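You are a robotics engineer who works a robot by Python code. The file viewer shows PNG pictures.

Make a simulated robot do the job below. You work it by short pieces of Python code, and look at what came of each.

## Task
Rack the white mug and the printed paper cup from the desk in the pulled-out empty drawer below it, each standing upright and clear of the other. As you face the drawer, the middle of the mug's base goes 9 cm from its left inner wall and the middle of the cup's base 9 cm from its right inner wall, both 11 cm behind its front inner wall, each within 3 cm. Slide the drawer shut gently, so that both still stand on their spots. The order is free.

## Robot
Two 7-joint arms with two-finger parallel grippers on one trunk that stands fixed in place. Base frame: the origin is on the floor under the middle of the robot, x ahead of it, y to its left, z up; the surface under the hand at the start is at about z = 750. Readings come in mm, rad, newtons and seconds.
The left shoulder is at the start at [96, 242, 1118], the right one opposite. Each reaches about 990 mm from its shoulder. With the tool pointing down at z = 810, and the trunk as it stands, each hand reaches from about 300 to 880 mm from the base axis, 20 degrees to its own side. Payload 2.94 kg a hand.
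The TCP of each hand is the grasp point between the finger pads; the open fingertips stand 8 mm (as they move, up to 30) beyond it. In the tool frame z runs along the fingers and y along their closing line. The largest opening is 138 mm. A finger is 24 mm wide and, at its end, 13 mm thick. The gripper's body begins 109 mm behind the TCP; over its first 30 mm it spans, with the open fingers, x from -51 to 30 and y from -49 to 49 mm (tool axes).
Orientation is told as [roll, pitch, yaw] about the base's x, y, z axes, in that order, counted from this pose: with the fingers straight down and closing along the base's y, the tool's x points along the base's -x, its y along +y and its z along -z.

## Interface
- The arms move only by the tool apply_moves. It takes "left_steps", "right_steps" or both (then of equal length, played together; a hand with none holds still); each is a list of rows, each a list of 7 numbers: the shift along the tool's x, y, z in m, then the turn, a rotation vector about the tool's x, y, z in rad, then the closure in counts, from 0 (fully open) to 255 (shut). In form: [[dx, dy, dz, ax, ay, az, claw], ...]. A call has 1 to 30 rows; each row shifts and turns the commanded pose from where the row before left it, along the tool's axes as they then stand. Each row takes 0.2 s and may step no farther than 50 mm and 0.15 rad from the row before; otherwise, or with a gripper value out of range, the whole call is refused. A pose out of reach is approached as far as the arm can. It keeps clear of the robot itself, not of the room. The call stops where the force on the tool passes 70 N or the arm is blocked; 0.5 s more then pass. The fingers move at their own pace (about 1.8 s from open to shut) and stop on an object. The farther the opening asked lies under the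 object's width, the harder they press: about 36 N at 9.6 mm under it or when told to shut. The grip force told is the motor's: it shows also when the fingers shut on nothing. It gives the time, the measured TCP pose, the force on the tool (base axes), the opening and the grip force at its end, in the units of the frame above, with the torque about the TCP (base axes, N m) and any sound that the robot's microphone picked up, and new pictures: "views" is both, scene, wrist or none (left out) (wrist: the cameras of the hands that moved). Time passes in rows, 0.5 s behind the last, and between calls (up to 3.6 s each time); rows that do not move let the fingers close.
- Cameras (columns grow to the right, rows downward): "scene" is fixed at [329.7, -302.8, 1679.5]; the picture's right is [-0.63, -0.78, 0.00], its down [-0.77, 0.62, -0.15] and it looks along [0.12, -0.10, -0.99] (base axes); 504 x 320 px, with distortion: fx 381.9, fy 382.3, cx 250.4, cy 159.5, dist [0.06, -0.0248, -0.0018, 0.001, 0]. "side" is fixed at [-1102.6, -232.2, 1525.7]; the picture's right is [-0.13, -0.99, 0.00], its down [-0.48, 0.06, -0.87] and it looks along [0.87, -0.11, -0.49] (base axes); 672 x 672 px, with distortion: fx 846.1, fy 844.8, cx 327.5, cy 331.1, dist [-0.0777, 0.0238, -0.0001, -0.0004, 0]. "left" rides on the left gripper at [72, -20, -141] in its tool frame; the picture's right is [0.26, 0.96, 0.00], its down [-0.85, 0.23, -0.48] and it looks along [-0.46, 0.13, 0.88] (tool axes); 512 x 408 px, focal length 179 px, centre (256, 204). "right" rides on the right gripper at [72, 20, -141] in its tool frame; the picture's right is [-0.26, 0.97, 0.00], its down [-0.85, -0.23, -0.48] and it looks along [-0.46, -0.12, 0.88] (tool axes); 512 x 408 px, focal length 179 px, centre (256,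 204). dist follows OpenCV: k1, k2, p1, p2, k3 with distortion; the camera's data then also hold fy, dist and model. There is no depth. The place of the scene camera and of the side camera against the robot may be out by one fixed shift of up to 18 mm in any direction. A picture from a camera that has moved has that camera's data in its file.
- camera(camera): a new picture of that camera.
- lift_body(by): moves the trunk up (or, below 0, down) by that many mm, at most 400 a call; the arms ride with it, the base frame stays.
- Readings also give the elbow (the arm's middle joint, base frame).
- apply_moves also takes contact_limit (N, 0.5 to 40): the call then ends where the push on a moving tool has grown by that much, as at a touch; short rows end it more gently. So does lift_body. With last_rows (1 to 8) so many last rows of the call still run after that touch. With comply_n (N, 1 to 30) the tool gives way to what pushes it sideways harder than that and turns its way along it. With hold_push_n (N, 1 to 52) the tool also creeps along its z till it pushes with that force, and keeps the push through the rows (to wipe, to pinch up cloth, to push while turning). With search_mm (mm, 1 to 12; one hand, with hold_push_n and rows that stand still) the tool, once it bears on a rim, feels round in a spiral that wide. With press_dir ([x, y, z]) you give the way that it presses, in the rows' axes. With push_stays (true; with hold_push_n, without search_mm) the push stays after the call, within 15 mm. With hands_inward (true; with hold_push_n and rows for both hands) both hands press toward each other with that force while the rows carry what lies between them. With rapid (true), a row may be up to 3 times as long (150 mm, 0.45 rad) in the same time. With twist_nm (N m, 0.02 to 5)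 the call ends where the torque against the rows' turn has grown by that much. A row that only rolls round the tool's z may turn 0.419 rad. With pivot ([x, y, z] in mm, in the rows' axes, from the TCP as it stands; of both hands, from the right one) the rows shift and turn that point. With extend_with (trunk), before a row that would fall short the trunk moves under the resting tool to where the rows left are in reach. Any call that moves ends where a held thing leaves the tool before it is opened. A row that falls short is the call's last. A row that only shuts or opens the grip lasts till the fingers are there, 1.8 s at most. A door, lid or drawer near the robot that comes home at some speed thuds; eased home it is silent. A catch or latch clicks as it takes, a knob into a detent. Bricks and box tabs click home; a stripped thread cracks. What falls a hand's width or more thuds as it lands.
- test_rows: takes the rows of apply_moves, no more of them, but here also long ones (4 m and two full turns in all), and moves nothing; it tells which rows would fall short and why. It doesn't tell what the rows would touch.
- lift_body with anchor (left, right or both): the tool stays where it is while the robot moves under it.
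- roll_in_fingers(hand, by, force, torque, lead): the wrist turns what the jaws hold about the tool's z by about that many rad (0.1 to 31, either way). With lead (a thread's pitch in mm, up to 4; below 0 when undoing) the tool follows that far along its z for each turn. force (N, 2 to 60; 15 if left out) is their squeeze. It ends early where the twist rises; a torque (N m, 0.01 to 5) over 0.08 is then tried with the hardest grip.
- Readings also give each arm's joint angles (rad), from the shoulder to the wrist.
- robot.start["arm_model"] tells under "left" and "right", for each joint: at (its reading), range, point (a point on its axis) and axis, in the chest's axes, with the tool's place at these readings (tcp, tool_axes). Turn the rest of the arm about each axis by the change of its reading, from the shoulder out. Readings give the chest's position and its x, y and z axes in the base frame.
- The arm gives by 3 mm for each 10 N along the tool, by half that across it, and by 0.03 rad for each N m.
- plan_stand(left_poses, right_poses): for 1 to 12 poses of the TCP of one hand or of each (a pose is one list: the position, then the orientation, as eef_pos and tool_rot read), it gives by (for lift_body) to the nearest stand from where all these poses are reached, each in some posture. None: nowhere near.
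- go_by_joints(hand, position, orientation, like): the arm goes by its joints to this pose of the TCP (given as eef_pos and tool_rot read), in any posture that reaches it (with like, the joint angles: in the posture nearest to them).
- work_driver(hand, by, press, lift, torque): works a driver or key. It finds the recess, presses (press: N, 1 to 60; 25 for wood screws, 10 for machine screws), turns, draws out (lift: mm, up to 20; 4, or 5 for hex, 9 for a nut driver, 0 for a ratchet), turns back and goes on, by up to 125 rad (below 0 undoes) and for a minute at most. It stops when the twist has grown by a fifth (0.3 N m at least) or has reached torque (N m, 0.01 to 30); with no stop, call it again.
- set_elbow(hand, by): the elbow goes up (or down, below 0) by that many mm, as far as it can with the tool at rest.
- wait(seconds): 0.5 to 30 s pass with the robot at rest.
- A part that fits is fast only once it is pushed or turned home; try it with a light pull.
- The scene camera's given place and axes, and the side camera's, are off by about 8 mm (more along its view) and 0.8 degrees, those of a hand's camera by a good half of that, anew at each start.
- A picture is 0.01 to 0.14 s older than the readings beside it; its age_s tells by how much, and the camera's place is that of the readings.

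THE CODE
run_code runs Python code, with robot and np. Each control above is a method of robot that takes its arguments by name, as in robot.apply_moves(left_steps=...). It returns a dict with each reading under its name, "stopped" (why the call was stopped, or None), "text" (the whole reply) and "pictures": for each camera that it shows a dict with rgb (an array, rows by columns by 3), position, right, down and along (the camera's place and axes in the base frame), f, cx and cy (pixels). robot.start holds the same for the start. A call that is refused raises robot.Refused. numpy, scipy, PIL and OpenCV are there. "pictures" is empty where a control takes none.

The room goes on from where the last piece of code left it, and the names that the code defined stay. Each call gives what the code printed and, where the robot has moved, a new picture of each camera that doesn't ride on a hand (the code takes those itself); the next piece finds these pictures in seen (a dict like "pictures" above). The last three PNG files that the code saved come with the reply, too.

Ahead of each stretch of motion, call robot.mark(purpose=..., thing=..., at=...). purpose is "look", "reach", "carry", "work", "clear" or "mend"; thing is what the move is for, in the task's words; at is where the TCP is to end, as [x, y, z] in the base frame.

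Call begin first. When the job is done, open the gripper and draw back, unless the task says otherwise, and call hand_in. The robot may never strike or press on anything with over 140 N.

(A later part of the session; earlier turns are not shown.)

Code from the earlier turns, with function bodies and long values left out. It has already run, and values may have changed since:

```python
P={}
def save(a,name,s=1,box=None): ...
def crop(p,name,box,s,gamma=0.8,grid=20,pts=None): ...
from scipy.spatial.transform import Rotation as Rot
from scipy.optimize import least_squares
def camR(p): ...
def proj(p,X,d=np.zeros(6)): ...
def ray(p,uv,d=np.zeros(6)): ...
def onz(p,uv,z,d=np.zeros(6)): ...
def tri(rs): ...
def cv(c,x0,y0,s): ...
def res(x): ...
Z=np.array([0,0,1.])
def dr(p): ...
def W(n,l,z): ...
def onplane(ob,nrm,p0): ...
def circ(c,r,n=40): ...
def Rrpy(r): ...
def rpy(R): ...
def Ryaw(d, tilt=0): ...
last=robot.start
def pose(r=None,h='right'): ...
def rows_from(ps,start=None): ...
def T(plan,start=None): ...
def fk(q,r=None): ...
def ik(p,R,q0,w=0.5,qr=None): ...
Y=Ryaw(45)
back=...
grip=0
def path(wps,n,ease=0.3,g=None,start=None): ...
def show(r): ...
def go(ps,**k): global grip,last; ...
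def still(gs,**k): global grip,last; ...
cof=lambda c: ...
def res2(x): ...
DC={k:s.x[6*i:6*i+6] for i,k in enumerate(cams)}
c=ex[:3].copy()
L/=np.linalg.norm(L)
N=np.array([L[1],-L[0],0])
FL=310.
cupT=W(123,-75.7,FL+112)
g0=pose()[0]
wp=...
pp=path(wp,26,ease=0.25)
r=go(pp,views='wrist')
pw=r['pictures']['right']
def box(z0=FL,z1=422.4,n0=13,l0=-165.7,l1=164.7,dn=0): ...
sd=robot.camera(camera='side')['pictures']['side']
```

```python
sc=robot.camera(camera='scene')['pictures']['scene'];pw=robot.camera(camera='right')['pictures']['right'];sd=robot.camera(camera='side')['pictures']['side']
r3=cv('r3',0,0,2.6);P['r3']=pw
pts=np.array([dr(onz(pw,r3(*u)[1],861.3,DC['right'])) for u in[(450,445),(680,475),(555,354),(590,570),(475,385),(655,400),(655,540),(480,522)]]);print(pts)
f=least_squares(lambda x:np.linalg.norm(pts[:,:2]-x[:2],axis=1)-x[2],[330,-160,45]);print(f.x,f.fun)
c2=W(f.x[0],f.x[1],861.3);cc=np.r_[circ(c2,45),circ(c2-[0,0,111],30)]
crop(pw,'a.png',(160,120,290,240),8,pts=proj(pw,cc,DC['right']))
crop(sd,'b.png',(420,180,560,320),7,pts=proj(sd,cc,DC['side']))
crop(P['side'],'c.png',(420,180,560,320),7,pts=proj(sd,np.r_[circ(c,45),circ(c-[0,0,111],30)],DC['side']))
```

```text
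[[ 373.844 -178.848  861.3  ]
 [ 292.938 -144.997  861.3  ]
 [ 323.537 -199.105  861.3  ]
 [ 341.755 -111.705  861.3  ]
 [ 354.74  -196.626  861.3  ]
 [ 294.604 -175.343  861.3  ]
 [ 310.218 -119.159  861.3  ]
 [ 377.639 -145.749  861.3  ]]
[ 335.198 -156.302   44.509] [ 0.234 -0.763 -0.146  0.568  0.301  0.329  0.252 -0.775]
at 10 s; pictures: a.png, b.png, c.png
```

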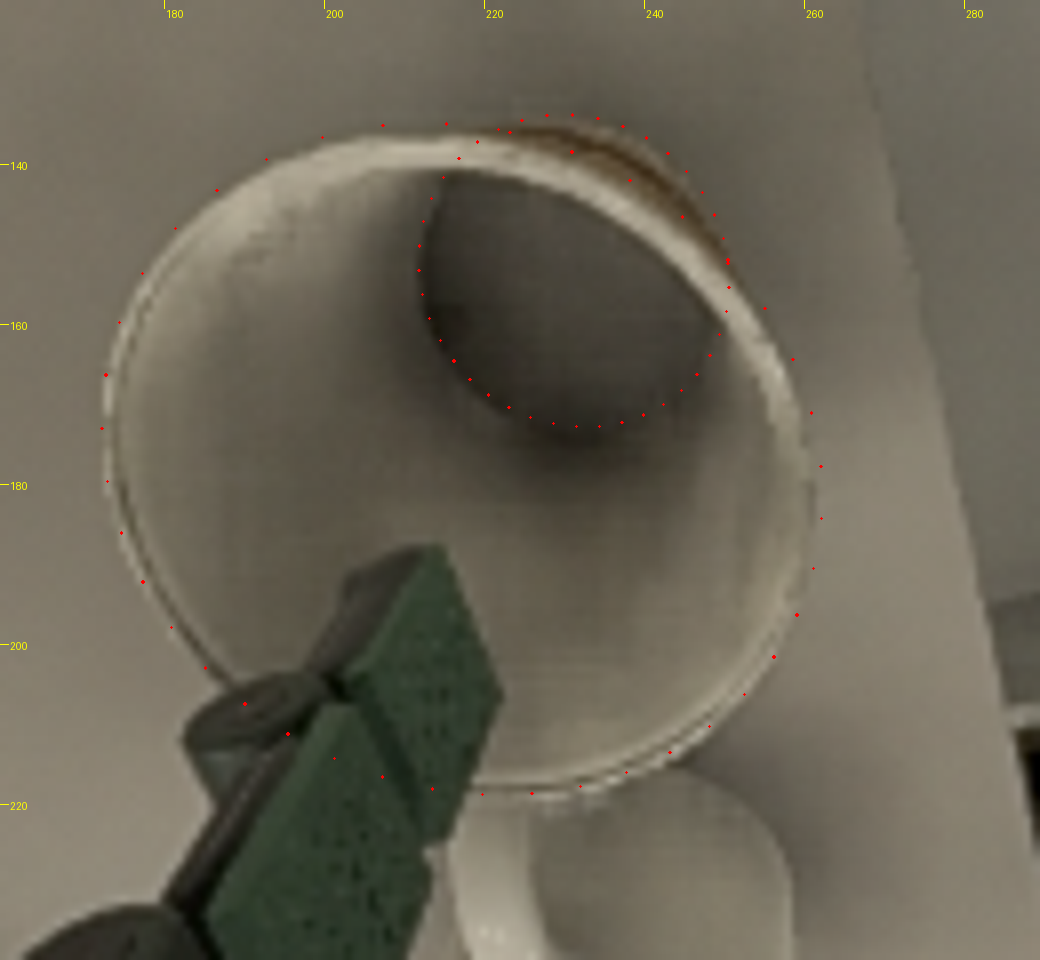

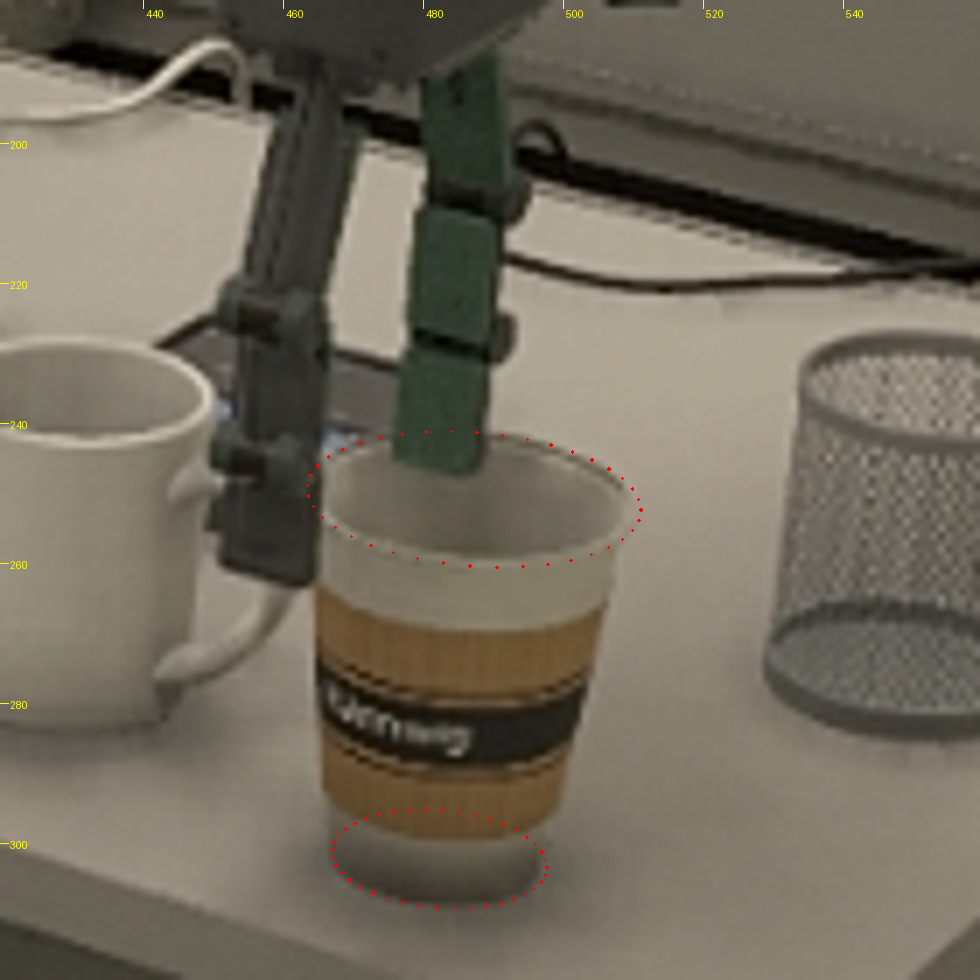

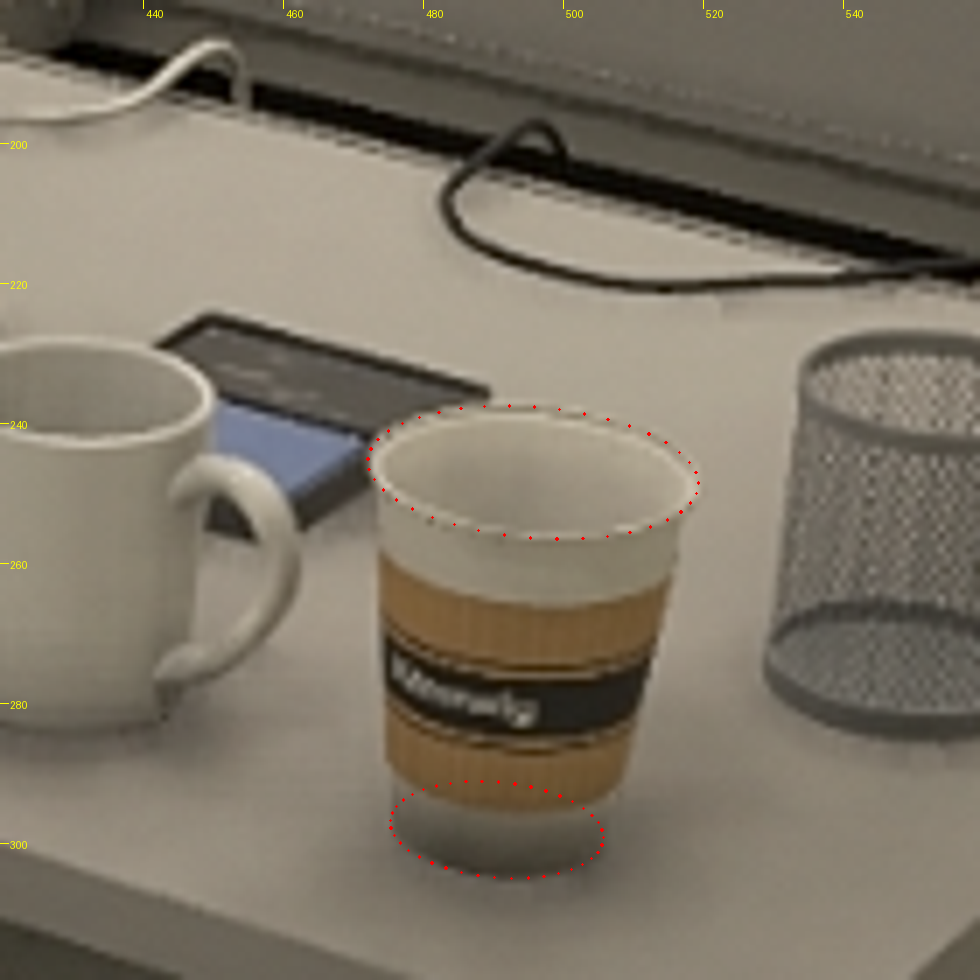

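```python
def Rside(t,az=0): # t>0: hand's body to the right, fingers point left and down
    return Rot.from_rotvec(Z*np.radians(az)).as_matrix()@Rot.from_rotvec(N*np.radians(t)).as_matrix()@Y
print(Rside(42)[:,2]@L)
def cupTCP(n,l,zb,Q,h=60): return W(n,l,zb+h)-14*Q[:,2]
cn,cl=dr(c2)[:2]
for t,az,lp in ((42,0,-76),(42,0,-30),(42,0,20),(-42,0,-100)):
    Q=Rside(t,az);G=cupTCP(cn,cl,750,Q)
    plan=[(pose()[0]+[0,0,25],Y,60),(G-85*Q[:,2],Q,50),(G,Q,50),(G+[0,0,22],Q,100),(cupTCP(260,(cl+lp)/2,774,Q),Q,100),(cupTCP(200,lp,768,Q),Q,100),(cupTCP(176,lp,700,Q),Q,100),(cupTCP(150,lp,600,Q),Q,100),(cupTCP(126,-74,460,Q),Q,100),(cupTCP(123,-76,310,Q),Q,100),(cupTCP(123,-76,420,Q),Q,100),(W(135,-60,650),Rside(t/2),50)]+back[1:]
    print(t,az,lp,T(plan))
    q=np.array(last['right_joint angles'])
    for pl_ in plan:
        q,e=ik(pl_[0],pl_[1],q);J=fk(q)[2]
        if lp in(-76,-100):print('  ',q.round(2),round(e,1),dr(J[3]).round(0),dr(J[5]).round(0))
```

```text
0.6691306063588582
42 0 -76 right hand would fall short: row 8, 9, 10, 11, 12, 13, 14, 15 (row 8: joint 3 at its end (1 is at the shoulder); short by 30.0 mm and 0.0 rad; another posture of the arm reaches the last pose; with extend_with the robot looks for a place from which the rows are in reach)
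   [ 1.08  2.32 -1.33  2.01  2.   -1.17 -0.87] 0.0 [ -11. -277. 1294.] [ 297. -140. 1171.]
   [ 2.    2.31 -2.22  1.21  2.56 -1.43 -1.71] 0.0 [   3. -314. 1177.] [ 335. -395. 1075.]
   [ 2.08  2.27 -2.42  1.34  2.59 -1.21 -1.71] 0.0 [  17. -308. 1168.] [ 335. -338. 1011.]
   [ 2.03  2.29 -2.31  1.37  2.57 -1.24 -1.66] 0.0 [   8. -312. 1173.] [ 335. -338. 1033.]
   [ 1.84  2.48 -2.12  1.78  2.47 -1.09 -1.51] 0.0 [ -63. -341. 1181.] [ 260. -298. 1035.]
   [ 1.64  2.55 -2.04  2.05  2.5  -0.91 -1.49] 0.0 [ -94. -342. 1213.] [ 200. -257. 1029.]
   [ 1.72  2.51 -2.28  2.05  2.47 -0.77 -1.6 ] 0.0 [ -81. -344. 1194.] [ 176. -257.  961.]
   [ 1.67  2.25 -2.55  1.97  2.84 -0.52 -2.01] 23.5 [   1. -310. 1205.] [ 148. -247.  888.]
   [-0.55  1.39 -0.34  1.66  2.84 -0.48 -2.16] 0.0 [  12. -327. 1050.] [ 126. -255.  721.]
   [-0.22  1.01 -0.51  1.15  2.61 -0.65 -2.21] 0.0 [ -14. -278.  899.] [ 123. -257.  571.]
   [-0.45  1.3  -0.42  1.55  2.77 -0.51 -2.16] 0.0 [   5. -322. 1010.] [ 123. -257.  681.]
   [-0.56  2.07 -0.42  2.18  2.84 -0.02 -1.67] 0.0 [ 107. -203. 1240.] [ 135. -152.  890.]
   [-0.14  2.32 -0.79  2.49  1.12 -0.34  0.19] 0.0 [  75. -164. 1327.] [148. -44. 997.]
   [ 0.17  2.44 -0.75  2.49  1.81 -0.53 -0.31] 0.0 [  26. -167. 1371.] [ 173.  -24. 1077.]
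   [ 0.4   2.44 -0.69  2.29  2.16 -0.86 -0.59] 0.0 [  -0. -192. 1374.] [ 228.  -15. 1162.]
   [ 0.41  2.04 -0.51  1.82  1.98 -1.25 -0.66] 0.0 [  85. -220. 1261.] [ 363.  -16. 1164.]
   [ 0.36  1.94 -0.56  1.84  1.86 -1.16 -0.61] 0.0 [ 101. -223. 1225.] [ 363.  -16. 1094.]
42 0 -30 right hand would fall short: row 8, 9, 10, 11, 12 (row 8: joint 3, 5 at its end (1 is at the shoulder); short by 25.0 mm and 0.0 rad; another posture of the arm reaches the last pose; with extend_with the robot looks for a place from which the rows are in reach)
42 0 20 right hand would fall short: row 8, 9, 10, 11, 12 (row 8: joint 3, 5 at its end (1 is at the shoulder); short by 25.0 mm and 0.0 rad; another posture of the arm reaches the last pose; with extend_with the robot looks for a place from which the rows are in reach)
-42 0 -100 every row is in reach
   [ 1.08  2.32 -1.33  2.01  2.   -1.17 -0.87] 0.0 [ -11. -277. 1294.] [ 297. -140. 1171.]
   [ 1.19  1.79 -1.36  1.96  1.45 -1.86 -0.33] 0.0 [ 137. -192. 1194.] [ 335.   82. 1075.]
   [ 1.06  1.82 -1.45  1.95  1.36 -1.65 -0.35] 0.0 [ 128. -206. 1191.] [ 335.   25. 1011.]
   [ 1.09  1.85 -1.43  1.96  1.38 -1.69 -0.37] 0.0 [ 122. -211. 1200.] [ 335.   25. 1033.]
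   [ 1.1   1.9  -1.42  2.22  1.43 -1.74 -0.16] 0.0 [ 110. -221. 1212.] [ 260.   53. 1035.]
   [ 1.11  1.89 -1.41  2.4   1.47 -1.77  0.03] 0.0 [ 114. -217. 1209.] [ 200.   81. 1029.]
   [ 1.    1.78 -1.49  2.4   1.34 -1.68  0.15] 0.0 [ 134. -202. 1177.] [176.  81. 961.]
   [ 0.86  1.59 -1.59  2.3   1.16 -1.57  0.29] 0.0 [ 158. -177. 1110.] [150.  81. 861.]
   [ 0.74  1.25 -1.65  1.99  1.04 -1.48  0.37] 0.0 [ 164. -123.  993.] [126. 107. 721.]
   [ 0.63  0.92 -1.7   1.47  1.   -1.28  0.27] 0.0 [123. -71. 883.] [123. 105. 571.]
   [ 0.71  1.17 -1.67  1.88  1.01 -1.43  0.36] 0.0 [ 157. -111.  964.] [123. 105. 681.]
   [ 0.76  1.75 -1.58  2.4   0.99 -1.15  0.28] 0.0 [ 132. -213. 1151.] [135.  32. 890.]
   [-0.14  2.32 -0.79  2.49  1.12 -0.34  0.19] 0.0 [  75. -164. 1327.] [148. -44. 997.]
   [ 0.17  2.44 -0.75  2.49  1.81 -0.53 -0.31] 0.0 [  26. -167. 1371.] [ 173.  -24. 1077.]
   [ 0.4   2.44 -0.69  2.29  2.16 -0.86 -0.59] 0.0 [  -0. -192. 1374.] [ 228.  -15. 1162.]
   [ 0.41  2.04 -0.51  1.82  1.98 -1.25 -0.66] 0.0 [  85. -220. 1261.] [ 363.  -16. 1164.]
   [ 0.36  1.94 -0.56  1.84  1.86 -1.16 -0.61] 0.0 [ 101. -223. 1225.] [ 363.  -16. 1094.]
at 10 s; pictures: scene, side
```

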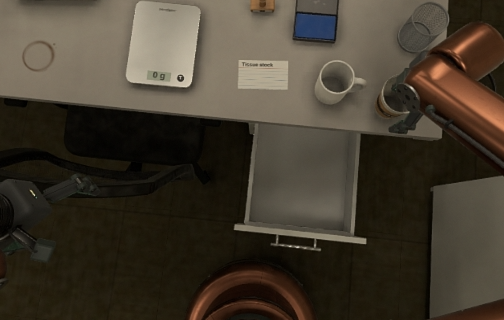

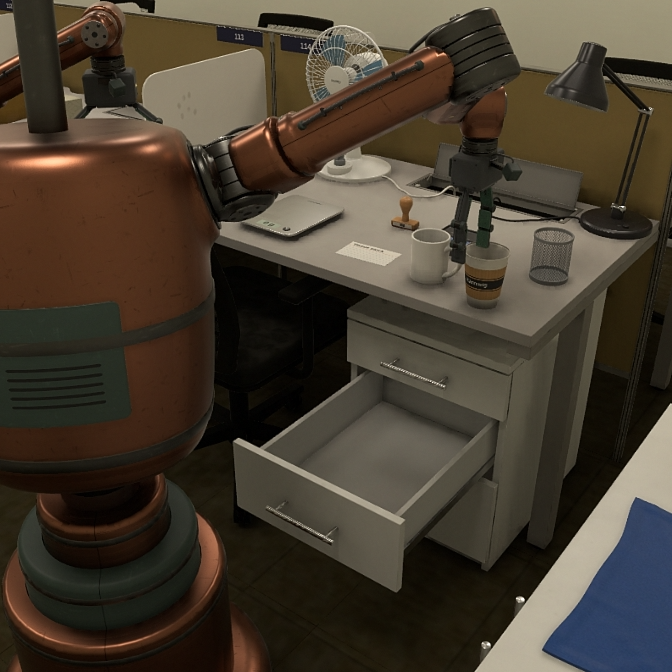

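```python
Q=Rside(-38);G=cupTCP(cn+0.7,cl+0.5,750,Q,57)
robot.mark(purpose='mend',thing='printed paper cup',at=G.tolist())
p0_=pose()[0]
pp=path([(p0_+[0,0,18],Rside(-4),92),(W(322,-105,916),Rside(-22),62),(G-110*Q[:,2],Rside(-36),48)],9,ease=0.2)
grip_=grip;grip=48
pp+=path([(G-60*Q[:,2],Q,48),(G,Q,58)],7,ease=0.35,start=pp[-1][:2]);grip=grip_
rw=np.array(rows_from(pp));print(np.linalg.norm(rw[:,:3],axis=1).round(3),np.linalg.norm(rw[:,3:6],axis=1).round(3));print(T(pp))
assert np.linalg.norm(rw[:,3:6],axis=1).max()<0.15
r=go(pp,views='wrist')
pw=r['pictures']['right'];sd=robot.camera(camera='side')['pictures']['side']
crop(pw,'a.png',(100,30,420,330),3.4,pts=proj(pw,cc,DC['right']))
crop(sd,'b.png',(380,150,560,320),6,pts=proj(sd,cc,DC['side']))
```

```text
[0.005 0.012 0.006 0.013 0.016 0.013 0.012 0.012 0.004 0.005 0.017 0.022 0.022 0.022 0.017 0.005] [0.015 0.044 0.08  0.088 0.088 0.09  0.097 0.092 0.032 0.003 0.012 0.015 0.004 0.    0.    0.   ]
every row is in reach
t 13.3 stop None pos [ 337.6 -714.1  818.4] dr [ 335.1 -148.1  818.4] rot [0.006, 0.661, 0.786] F [0.2, -0.4, 0.3] T [0.04, -0.01, 0.0] gap 107.2 gf 0.1 elbow [134.7, -609.6, 1193.4] q [0.799, 1.854, -1.168, 1.946, 1.4, -1.602, -0.38] chest [52.0, -1.6, 1103.6] {"right joints allow a turn about the tool's z of": [3.316, -2.618]}
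at 13 s; pictures: scene, side, a.png, b.png
```

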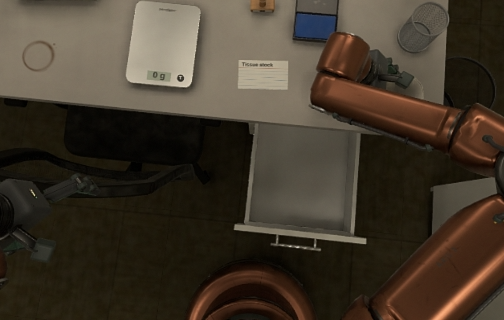

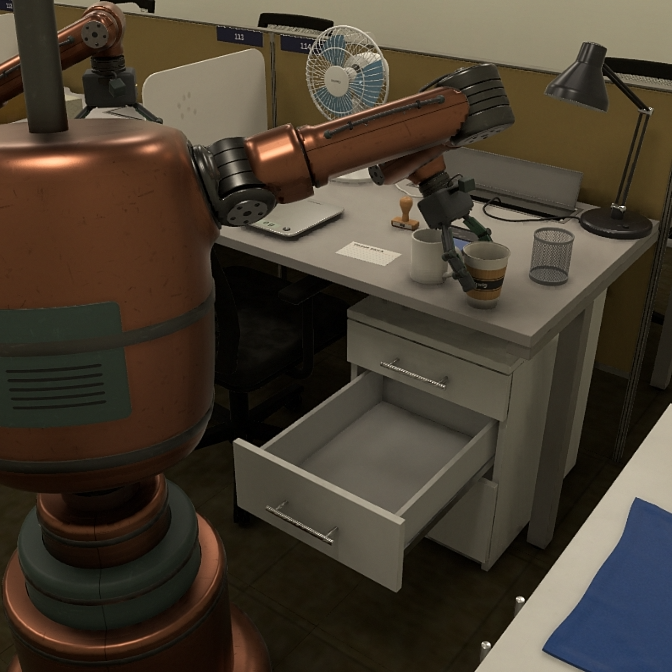

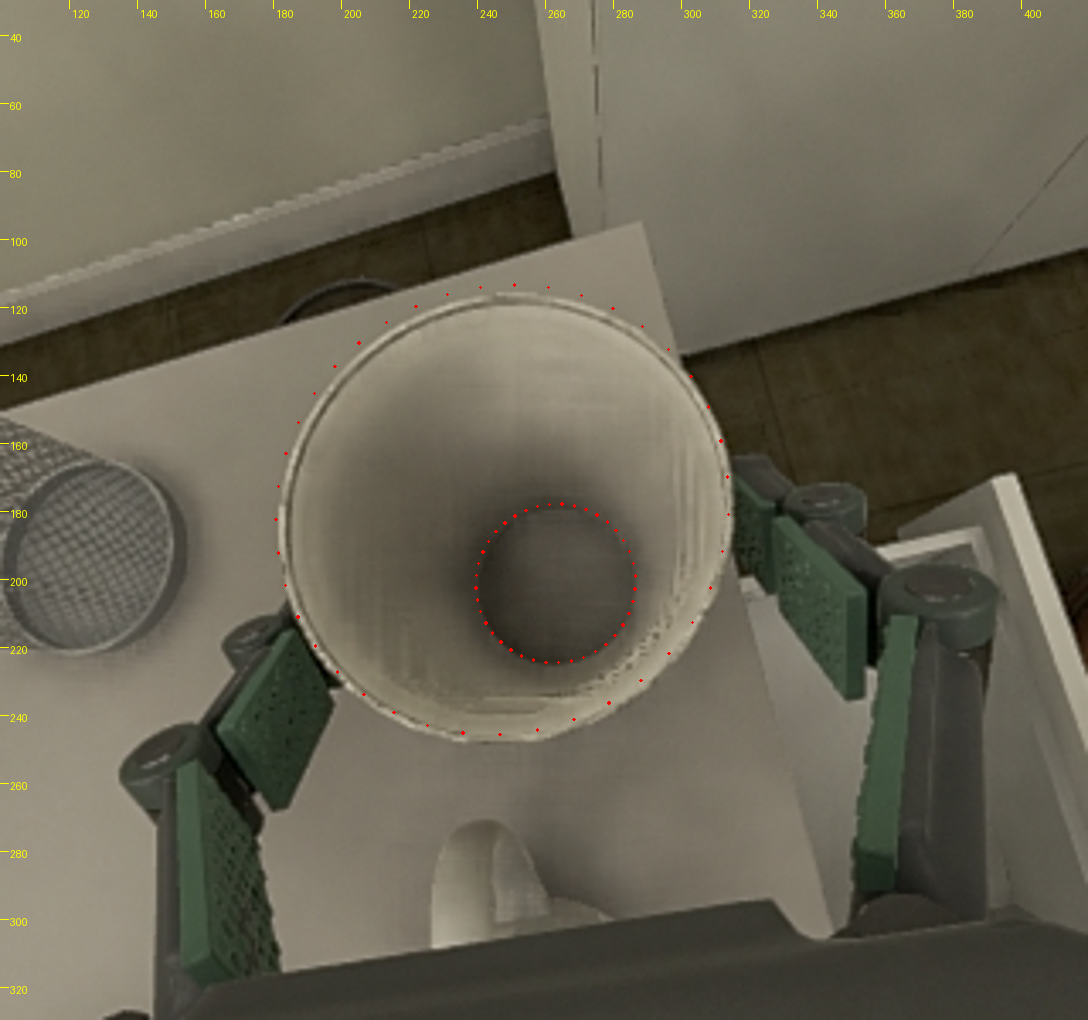

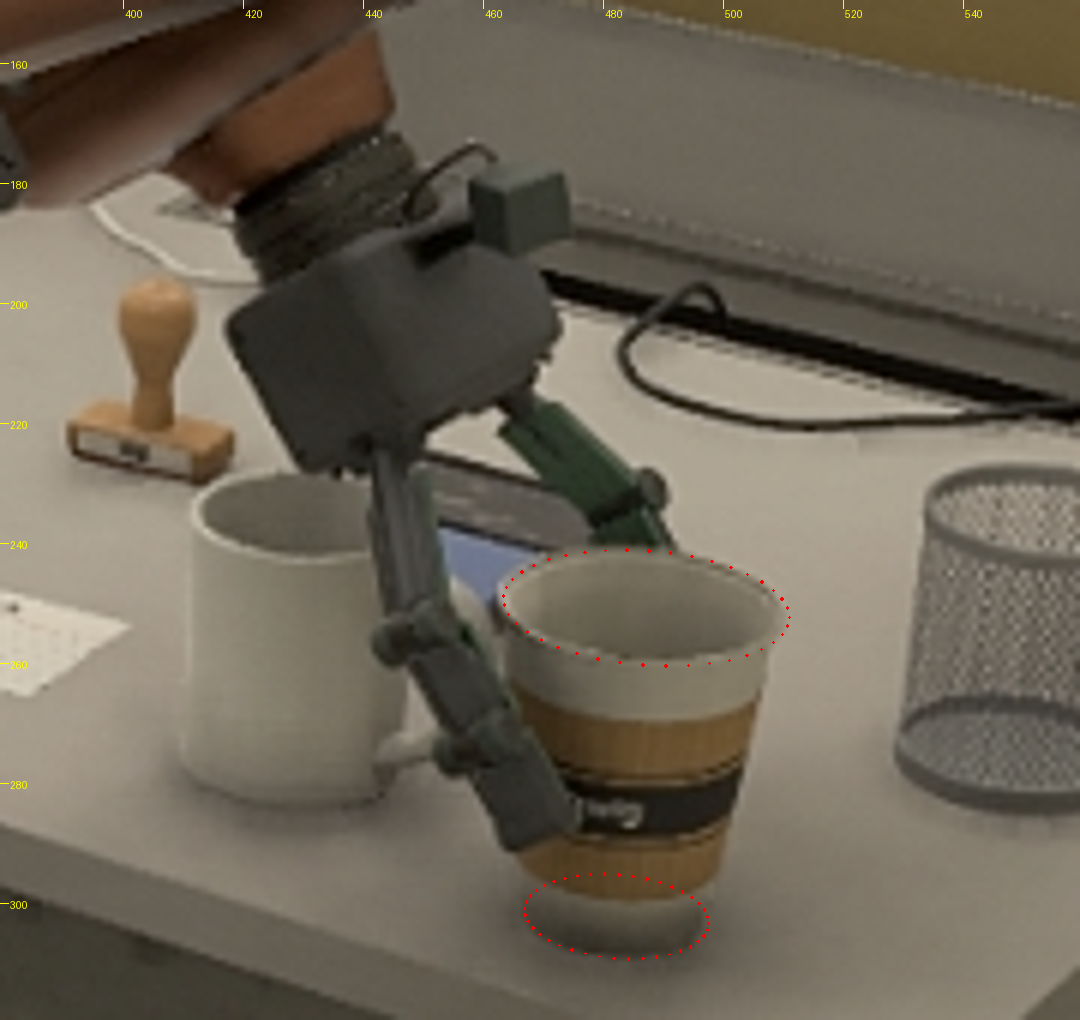

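```python
r=still([78,98,110,116,122],views='wrist')
pwa=r['pictures']['right']
crop(pwa,'a.png',(140,90,380,290),4.5,pts=proj(pwa,cc,DC['right']))
r=robot.wait(seconds=1.0);last=r;show(r)
pw=robot.camera(camera='right')['pictures']['right'];sd=robot.camera(camera='side')['pictures']['side']
crop(pw,'b.png',(140,90,380,290),4.5,pts=proj(pw,cc,DC['right']))
crop(sd,'c.png',(380,150,560,320),6,pts=proj(sd,cc,DC['side']))
```

```text
t 15.5 stop None pos [ 337.7 -712.7  817.5] dr [ 334.1 -147.   817.5] rot [-0.002, 0.661, 0.781] F [0.0, 0.3, 2.0] T [0.04, 0.04, -0.02] gap 73.5 gf 4.1 elbow [135.1, -611.4, 1194.2] q [0.799, 1.855, -1.168, 1.95, 1.396, -1.599, -0.375] chest [52.0, -1.4, 1103.6] {'left_mean force': [-0.07, 0.17, -0.08], 'right_mean force': [-0.06, -0.13, 0.35], "right joints allow a turn about the tool's z of": [3.316, -2.618]}
t 16.5 stop None pos [ 337.7 -712.7  817.6] dr [ 334.1 -147.   817.6] rot [-0.002, 0.661, 0.781] F [-0.2, -1.1, 1.9] T [0.0, 0.03, 0.01] gap 73.5 gf 3.5 elbow [135.1, -611.4, 1194.2] q [0.799, 1.855, -1.168, 1.951, 1.396, -1.599, -0.374] chest [52.0, -1.4, 1103.6] {'left_mean force': [0.15, 0.21, 0.07], 'right_mean force': [0.04, 0.04, 1.97]}
at 17 s; pictures: scene, side, a.png, b.png, c.png
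```

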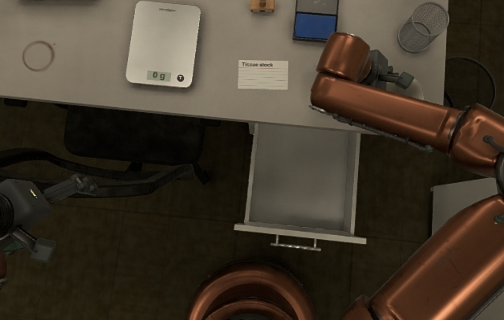

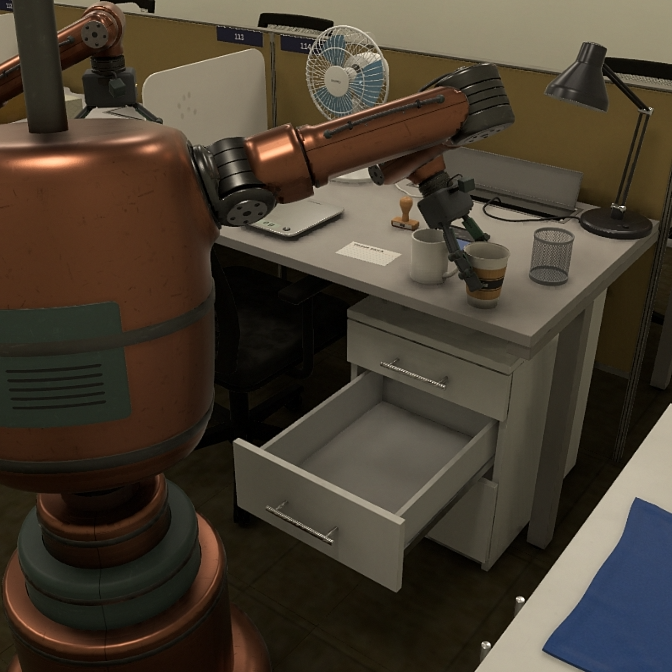

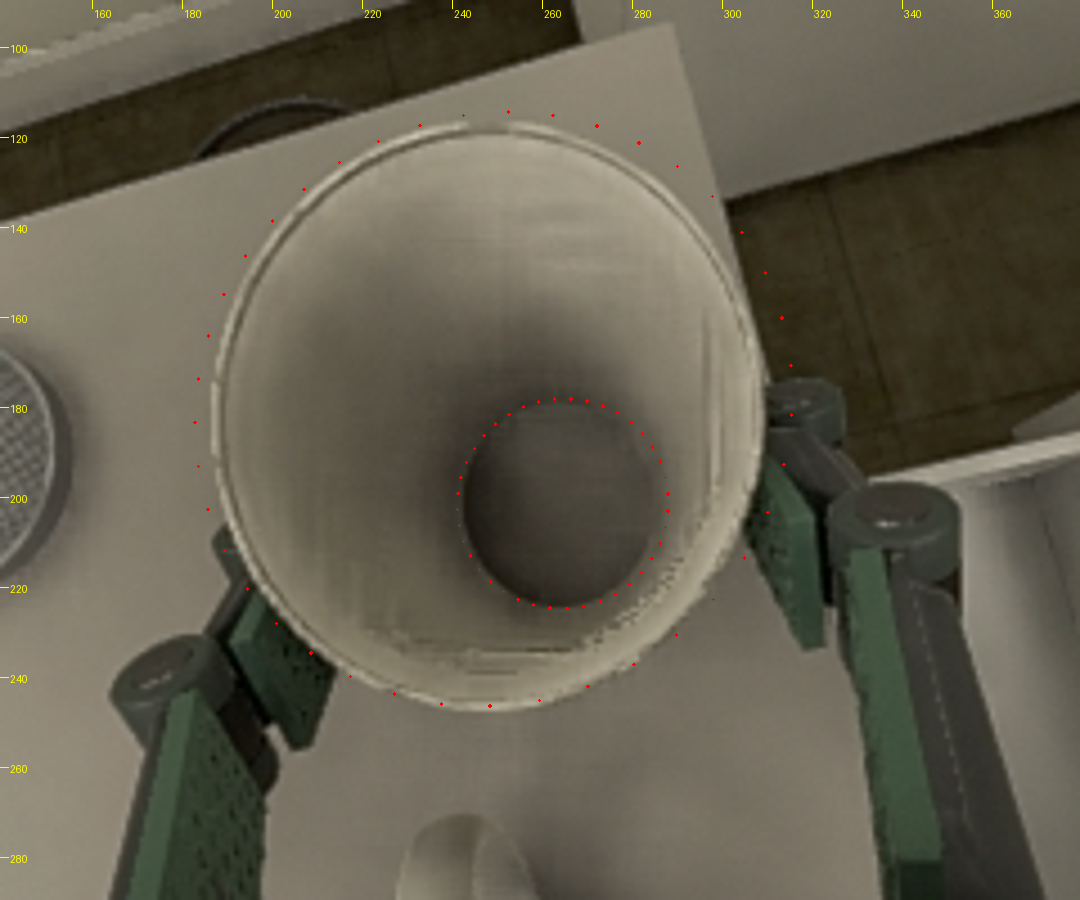

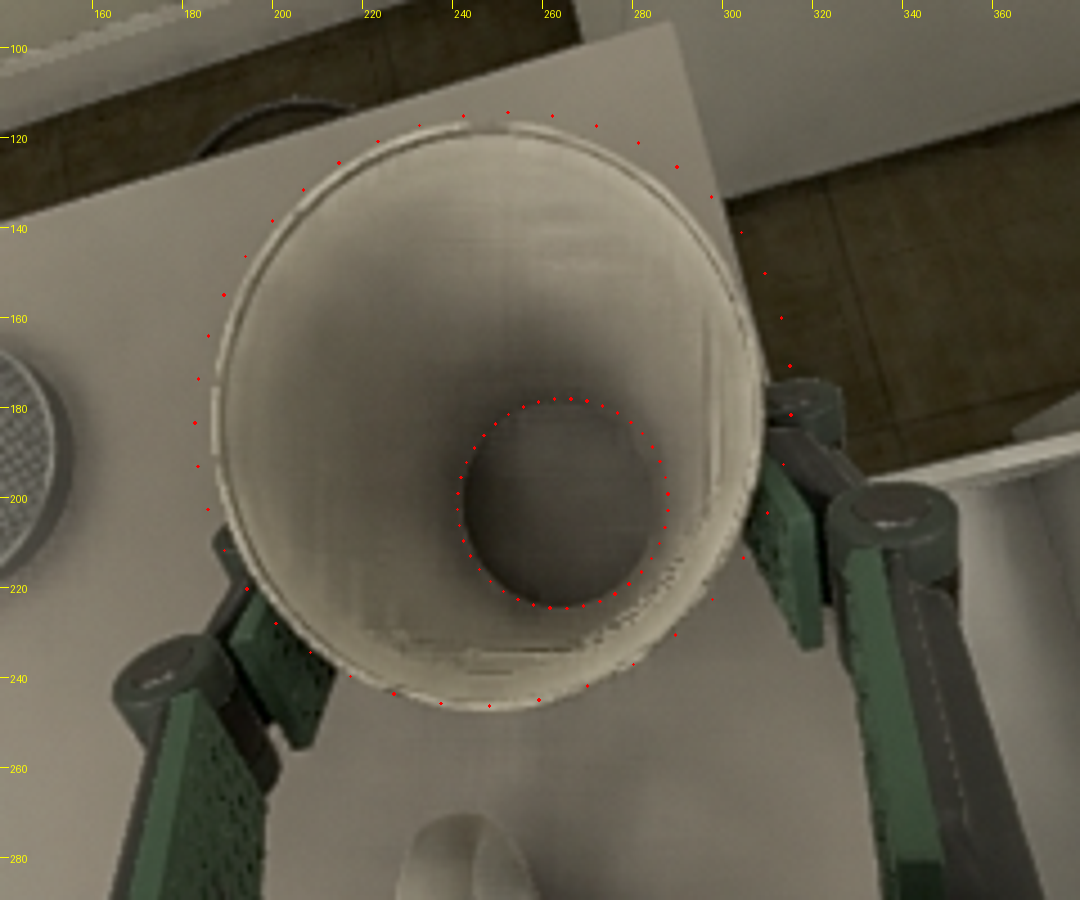

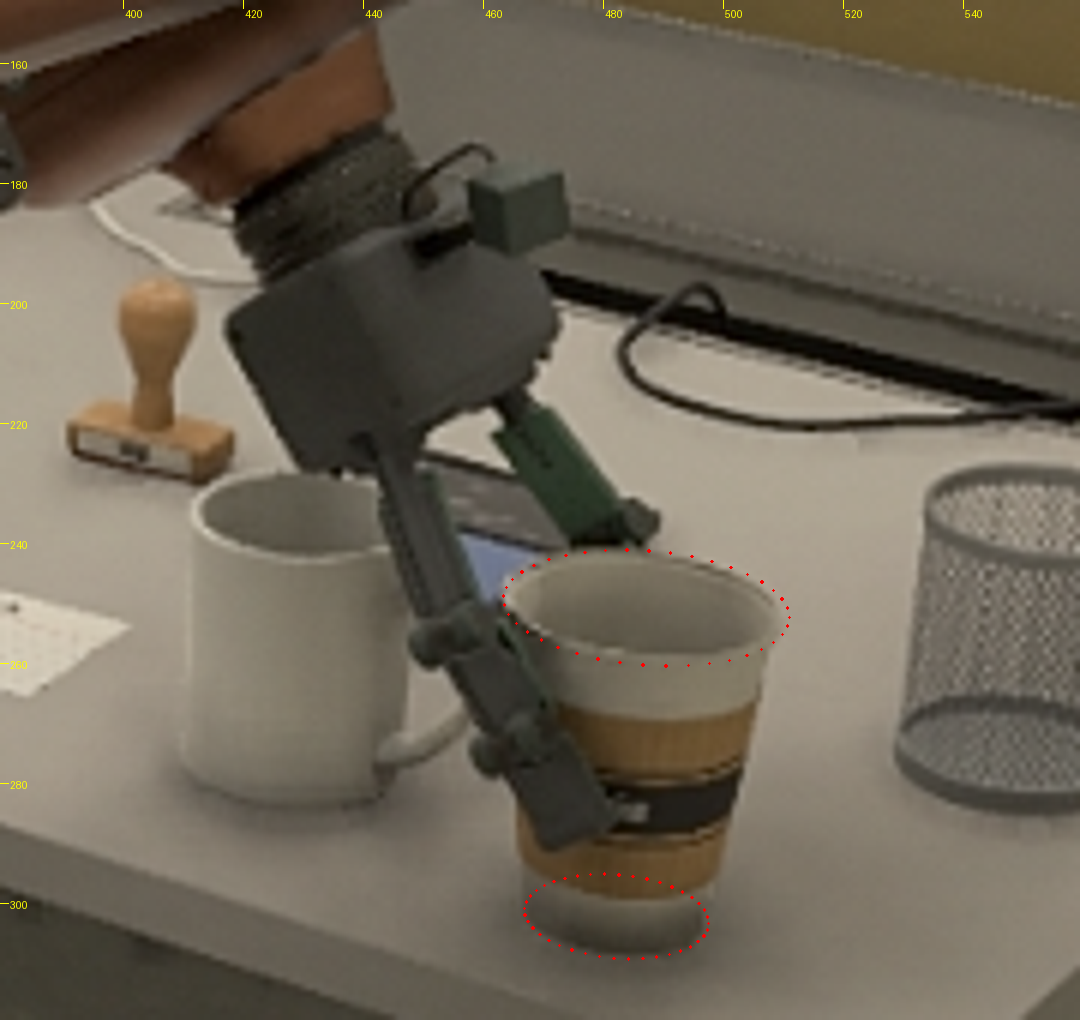

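```python
g0,Qg=pose();off=g0-W(cn,cl+0.5,750);print(off)
def cT(n,l,zb): return W(n,l,zb)+off
robot.mark(purpose='carry',thing='printed paper cup',at=cT(123,-75.7,FL).tolist())
r=go(path([(cT(cn-3,cl,764),Q,122),(cT(305,-148,772),Q,122)],7,ease=0.35),views='wrist')
pw=r['pictures']['right'];sd=robot.camera(camera='side')['pictures']['side']
def cupcirc(): 
    b=pose()[0]-off;return np.r_[circ(b+[0,0,111],45),circ(b,30)]
crop(pw,'b.png',(140,90,380,290),4.5,pts=proj(pw,cupcirc(),DC['right']))
crop(sd,'c.png',(380,150,560,320),6,pts=proj(sd,cupcirc(),DC['side']))
```

```text
[ 5.463  6.945 67.6  ]
t 18.3 stop None pos [ 323.2 -687.1  841.1] dr [ 305.8 -139.2  841.1] rot [0.006, 0.663, 0.797] F [-0.8, -0.4, 0.3] T [-0.02, 0.01, 0.0] gap 73.2 gf 2.7 elbow [120.7, -604.6, 1215.2] q [0.806, 1.927, -1.143, 2.073, 1.436, -1.623, -0.332] chest [52.1, -1.6, 1103.6] {"right joints allow a turn about the tool's z of": [3.316, -2.618]}
at 18 s; pictures: scene, side, b.png, c.png
```

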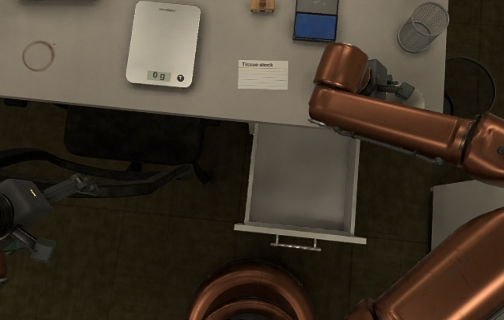

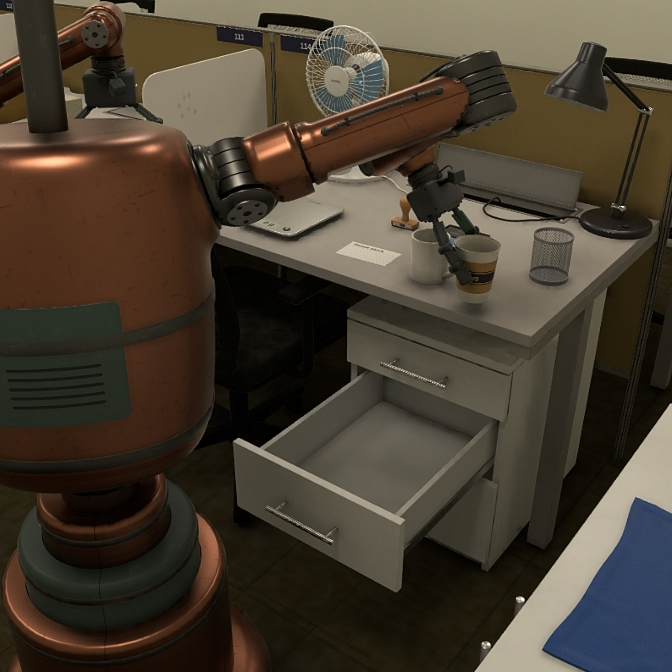

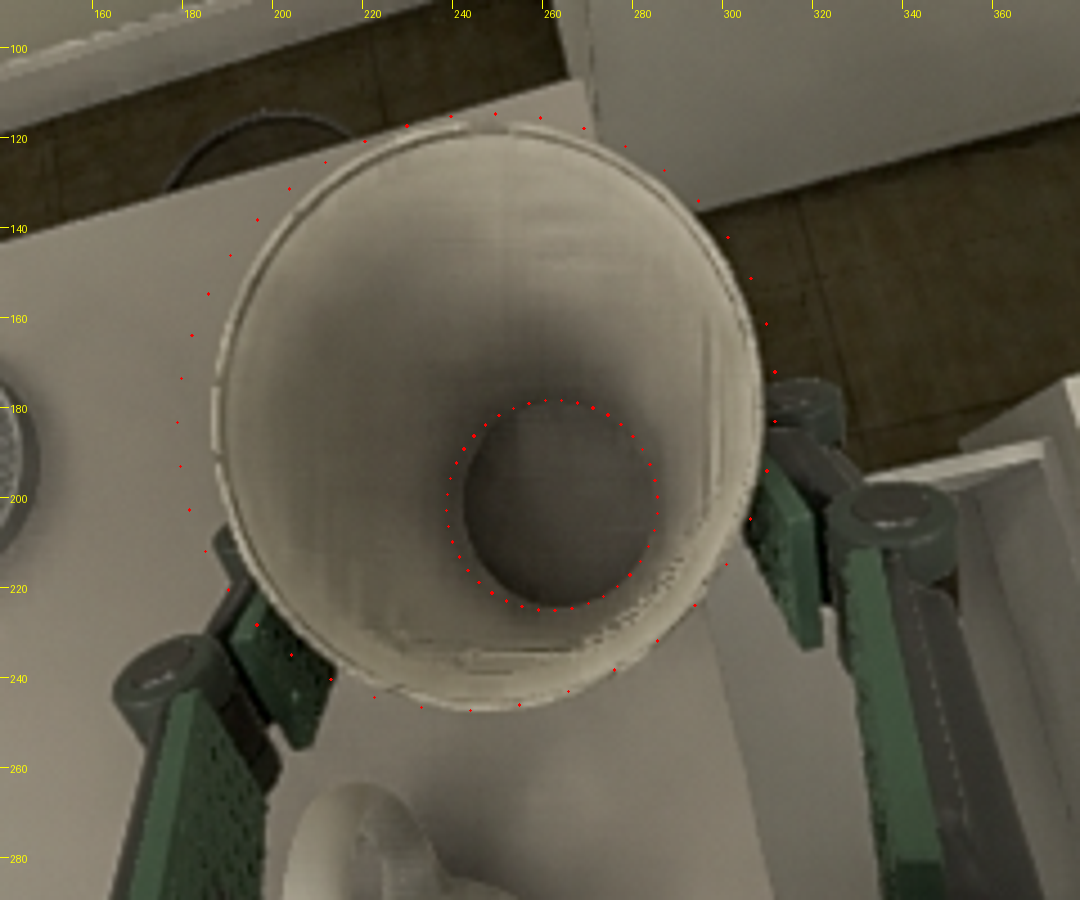

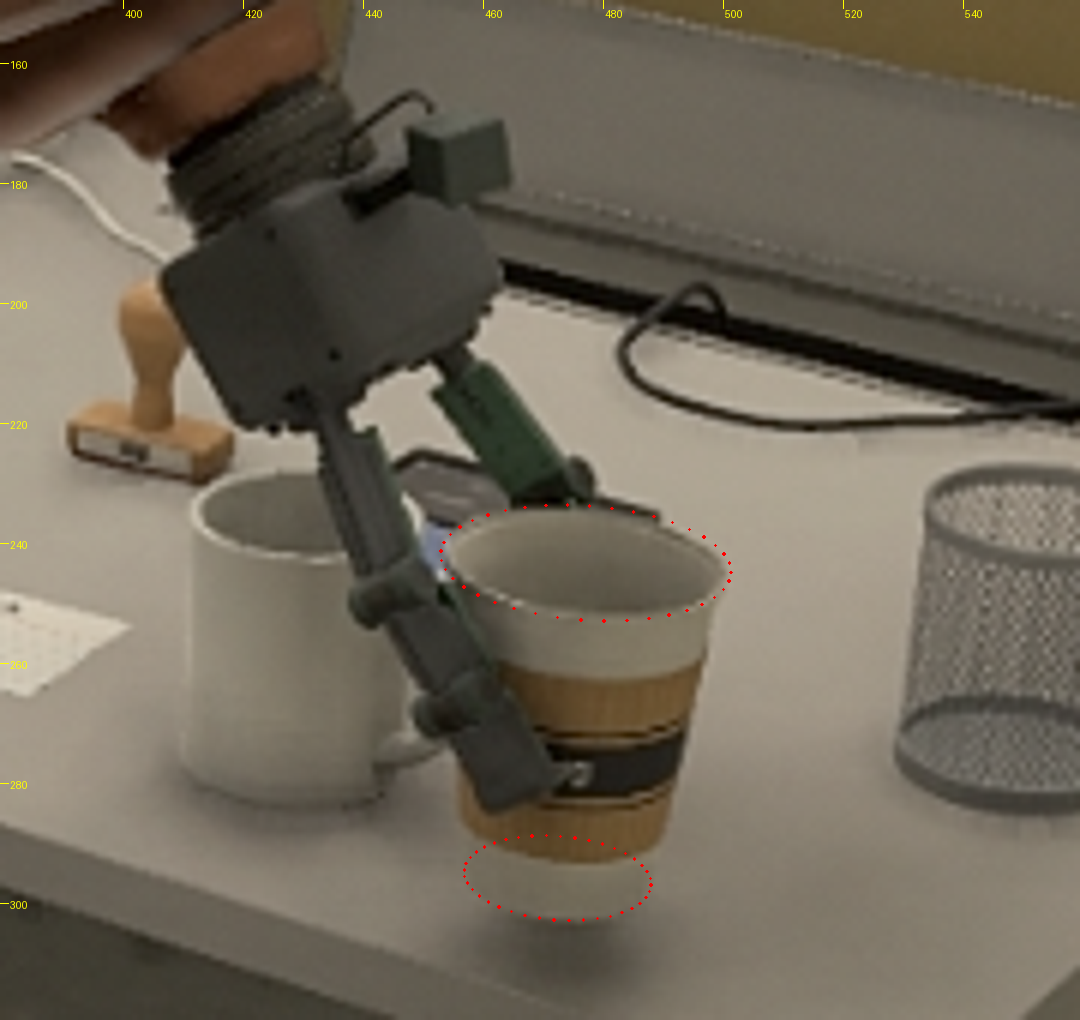

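```python
wp=[(cT(250,-128,774),Q,122),(cT(205,-110,764),Q,122),(cT(176,-100,700),Q,122),(cT(152,-90,600),Q,122),(cT(127,-78,460),Q,122),(cT(123,-75.7,FL+22),Q,122)]
pp=path(wp,24,ease=0.25)
t=T(pp);print(t);assert t.startswith('every')
r=go(pp,views='wrist')
pw=r['pictures']['right'];P['r4']=pw;sd=robot.camera(camera='side')['pictures']['side']
crop(pw,'a.png',(0,0,512,408),2.6,pts=proj(pw,np.r_[box(),cupcirc()],DC['right']))
crop(sd,'b.png',(220,300,560,610),3.5,pts=proj(sd,np.r_[box(),cupcirc()],DC['side']))
```

```text
every row is in reach
t 23.5 stop None pos [ 244.8 -506.8  401.3] dr [122.8 -67.3 401.3] rot [-0.001, 0.665, 0.78] F [-0.6, -0.1, -0.7] T [-0.01, -0.05, 0.0] gap 73.2 gf 3.0 elbow [198.0, -535.0, 889.6] q [0.497, 1.005, -1.484, 1.593, 0.883, -1.342, 0.237] chest [52.1, -1.4, 1103.3] {"right joints allow a turn about the tool's z of": [4.014, -3.491]}
at 23 s; pictures: scene, side, a.png, b.png
```

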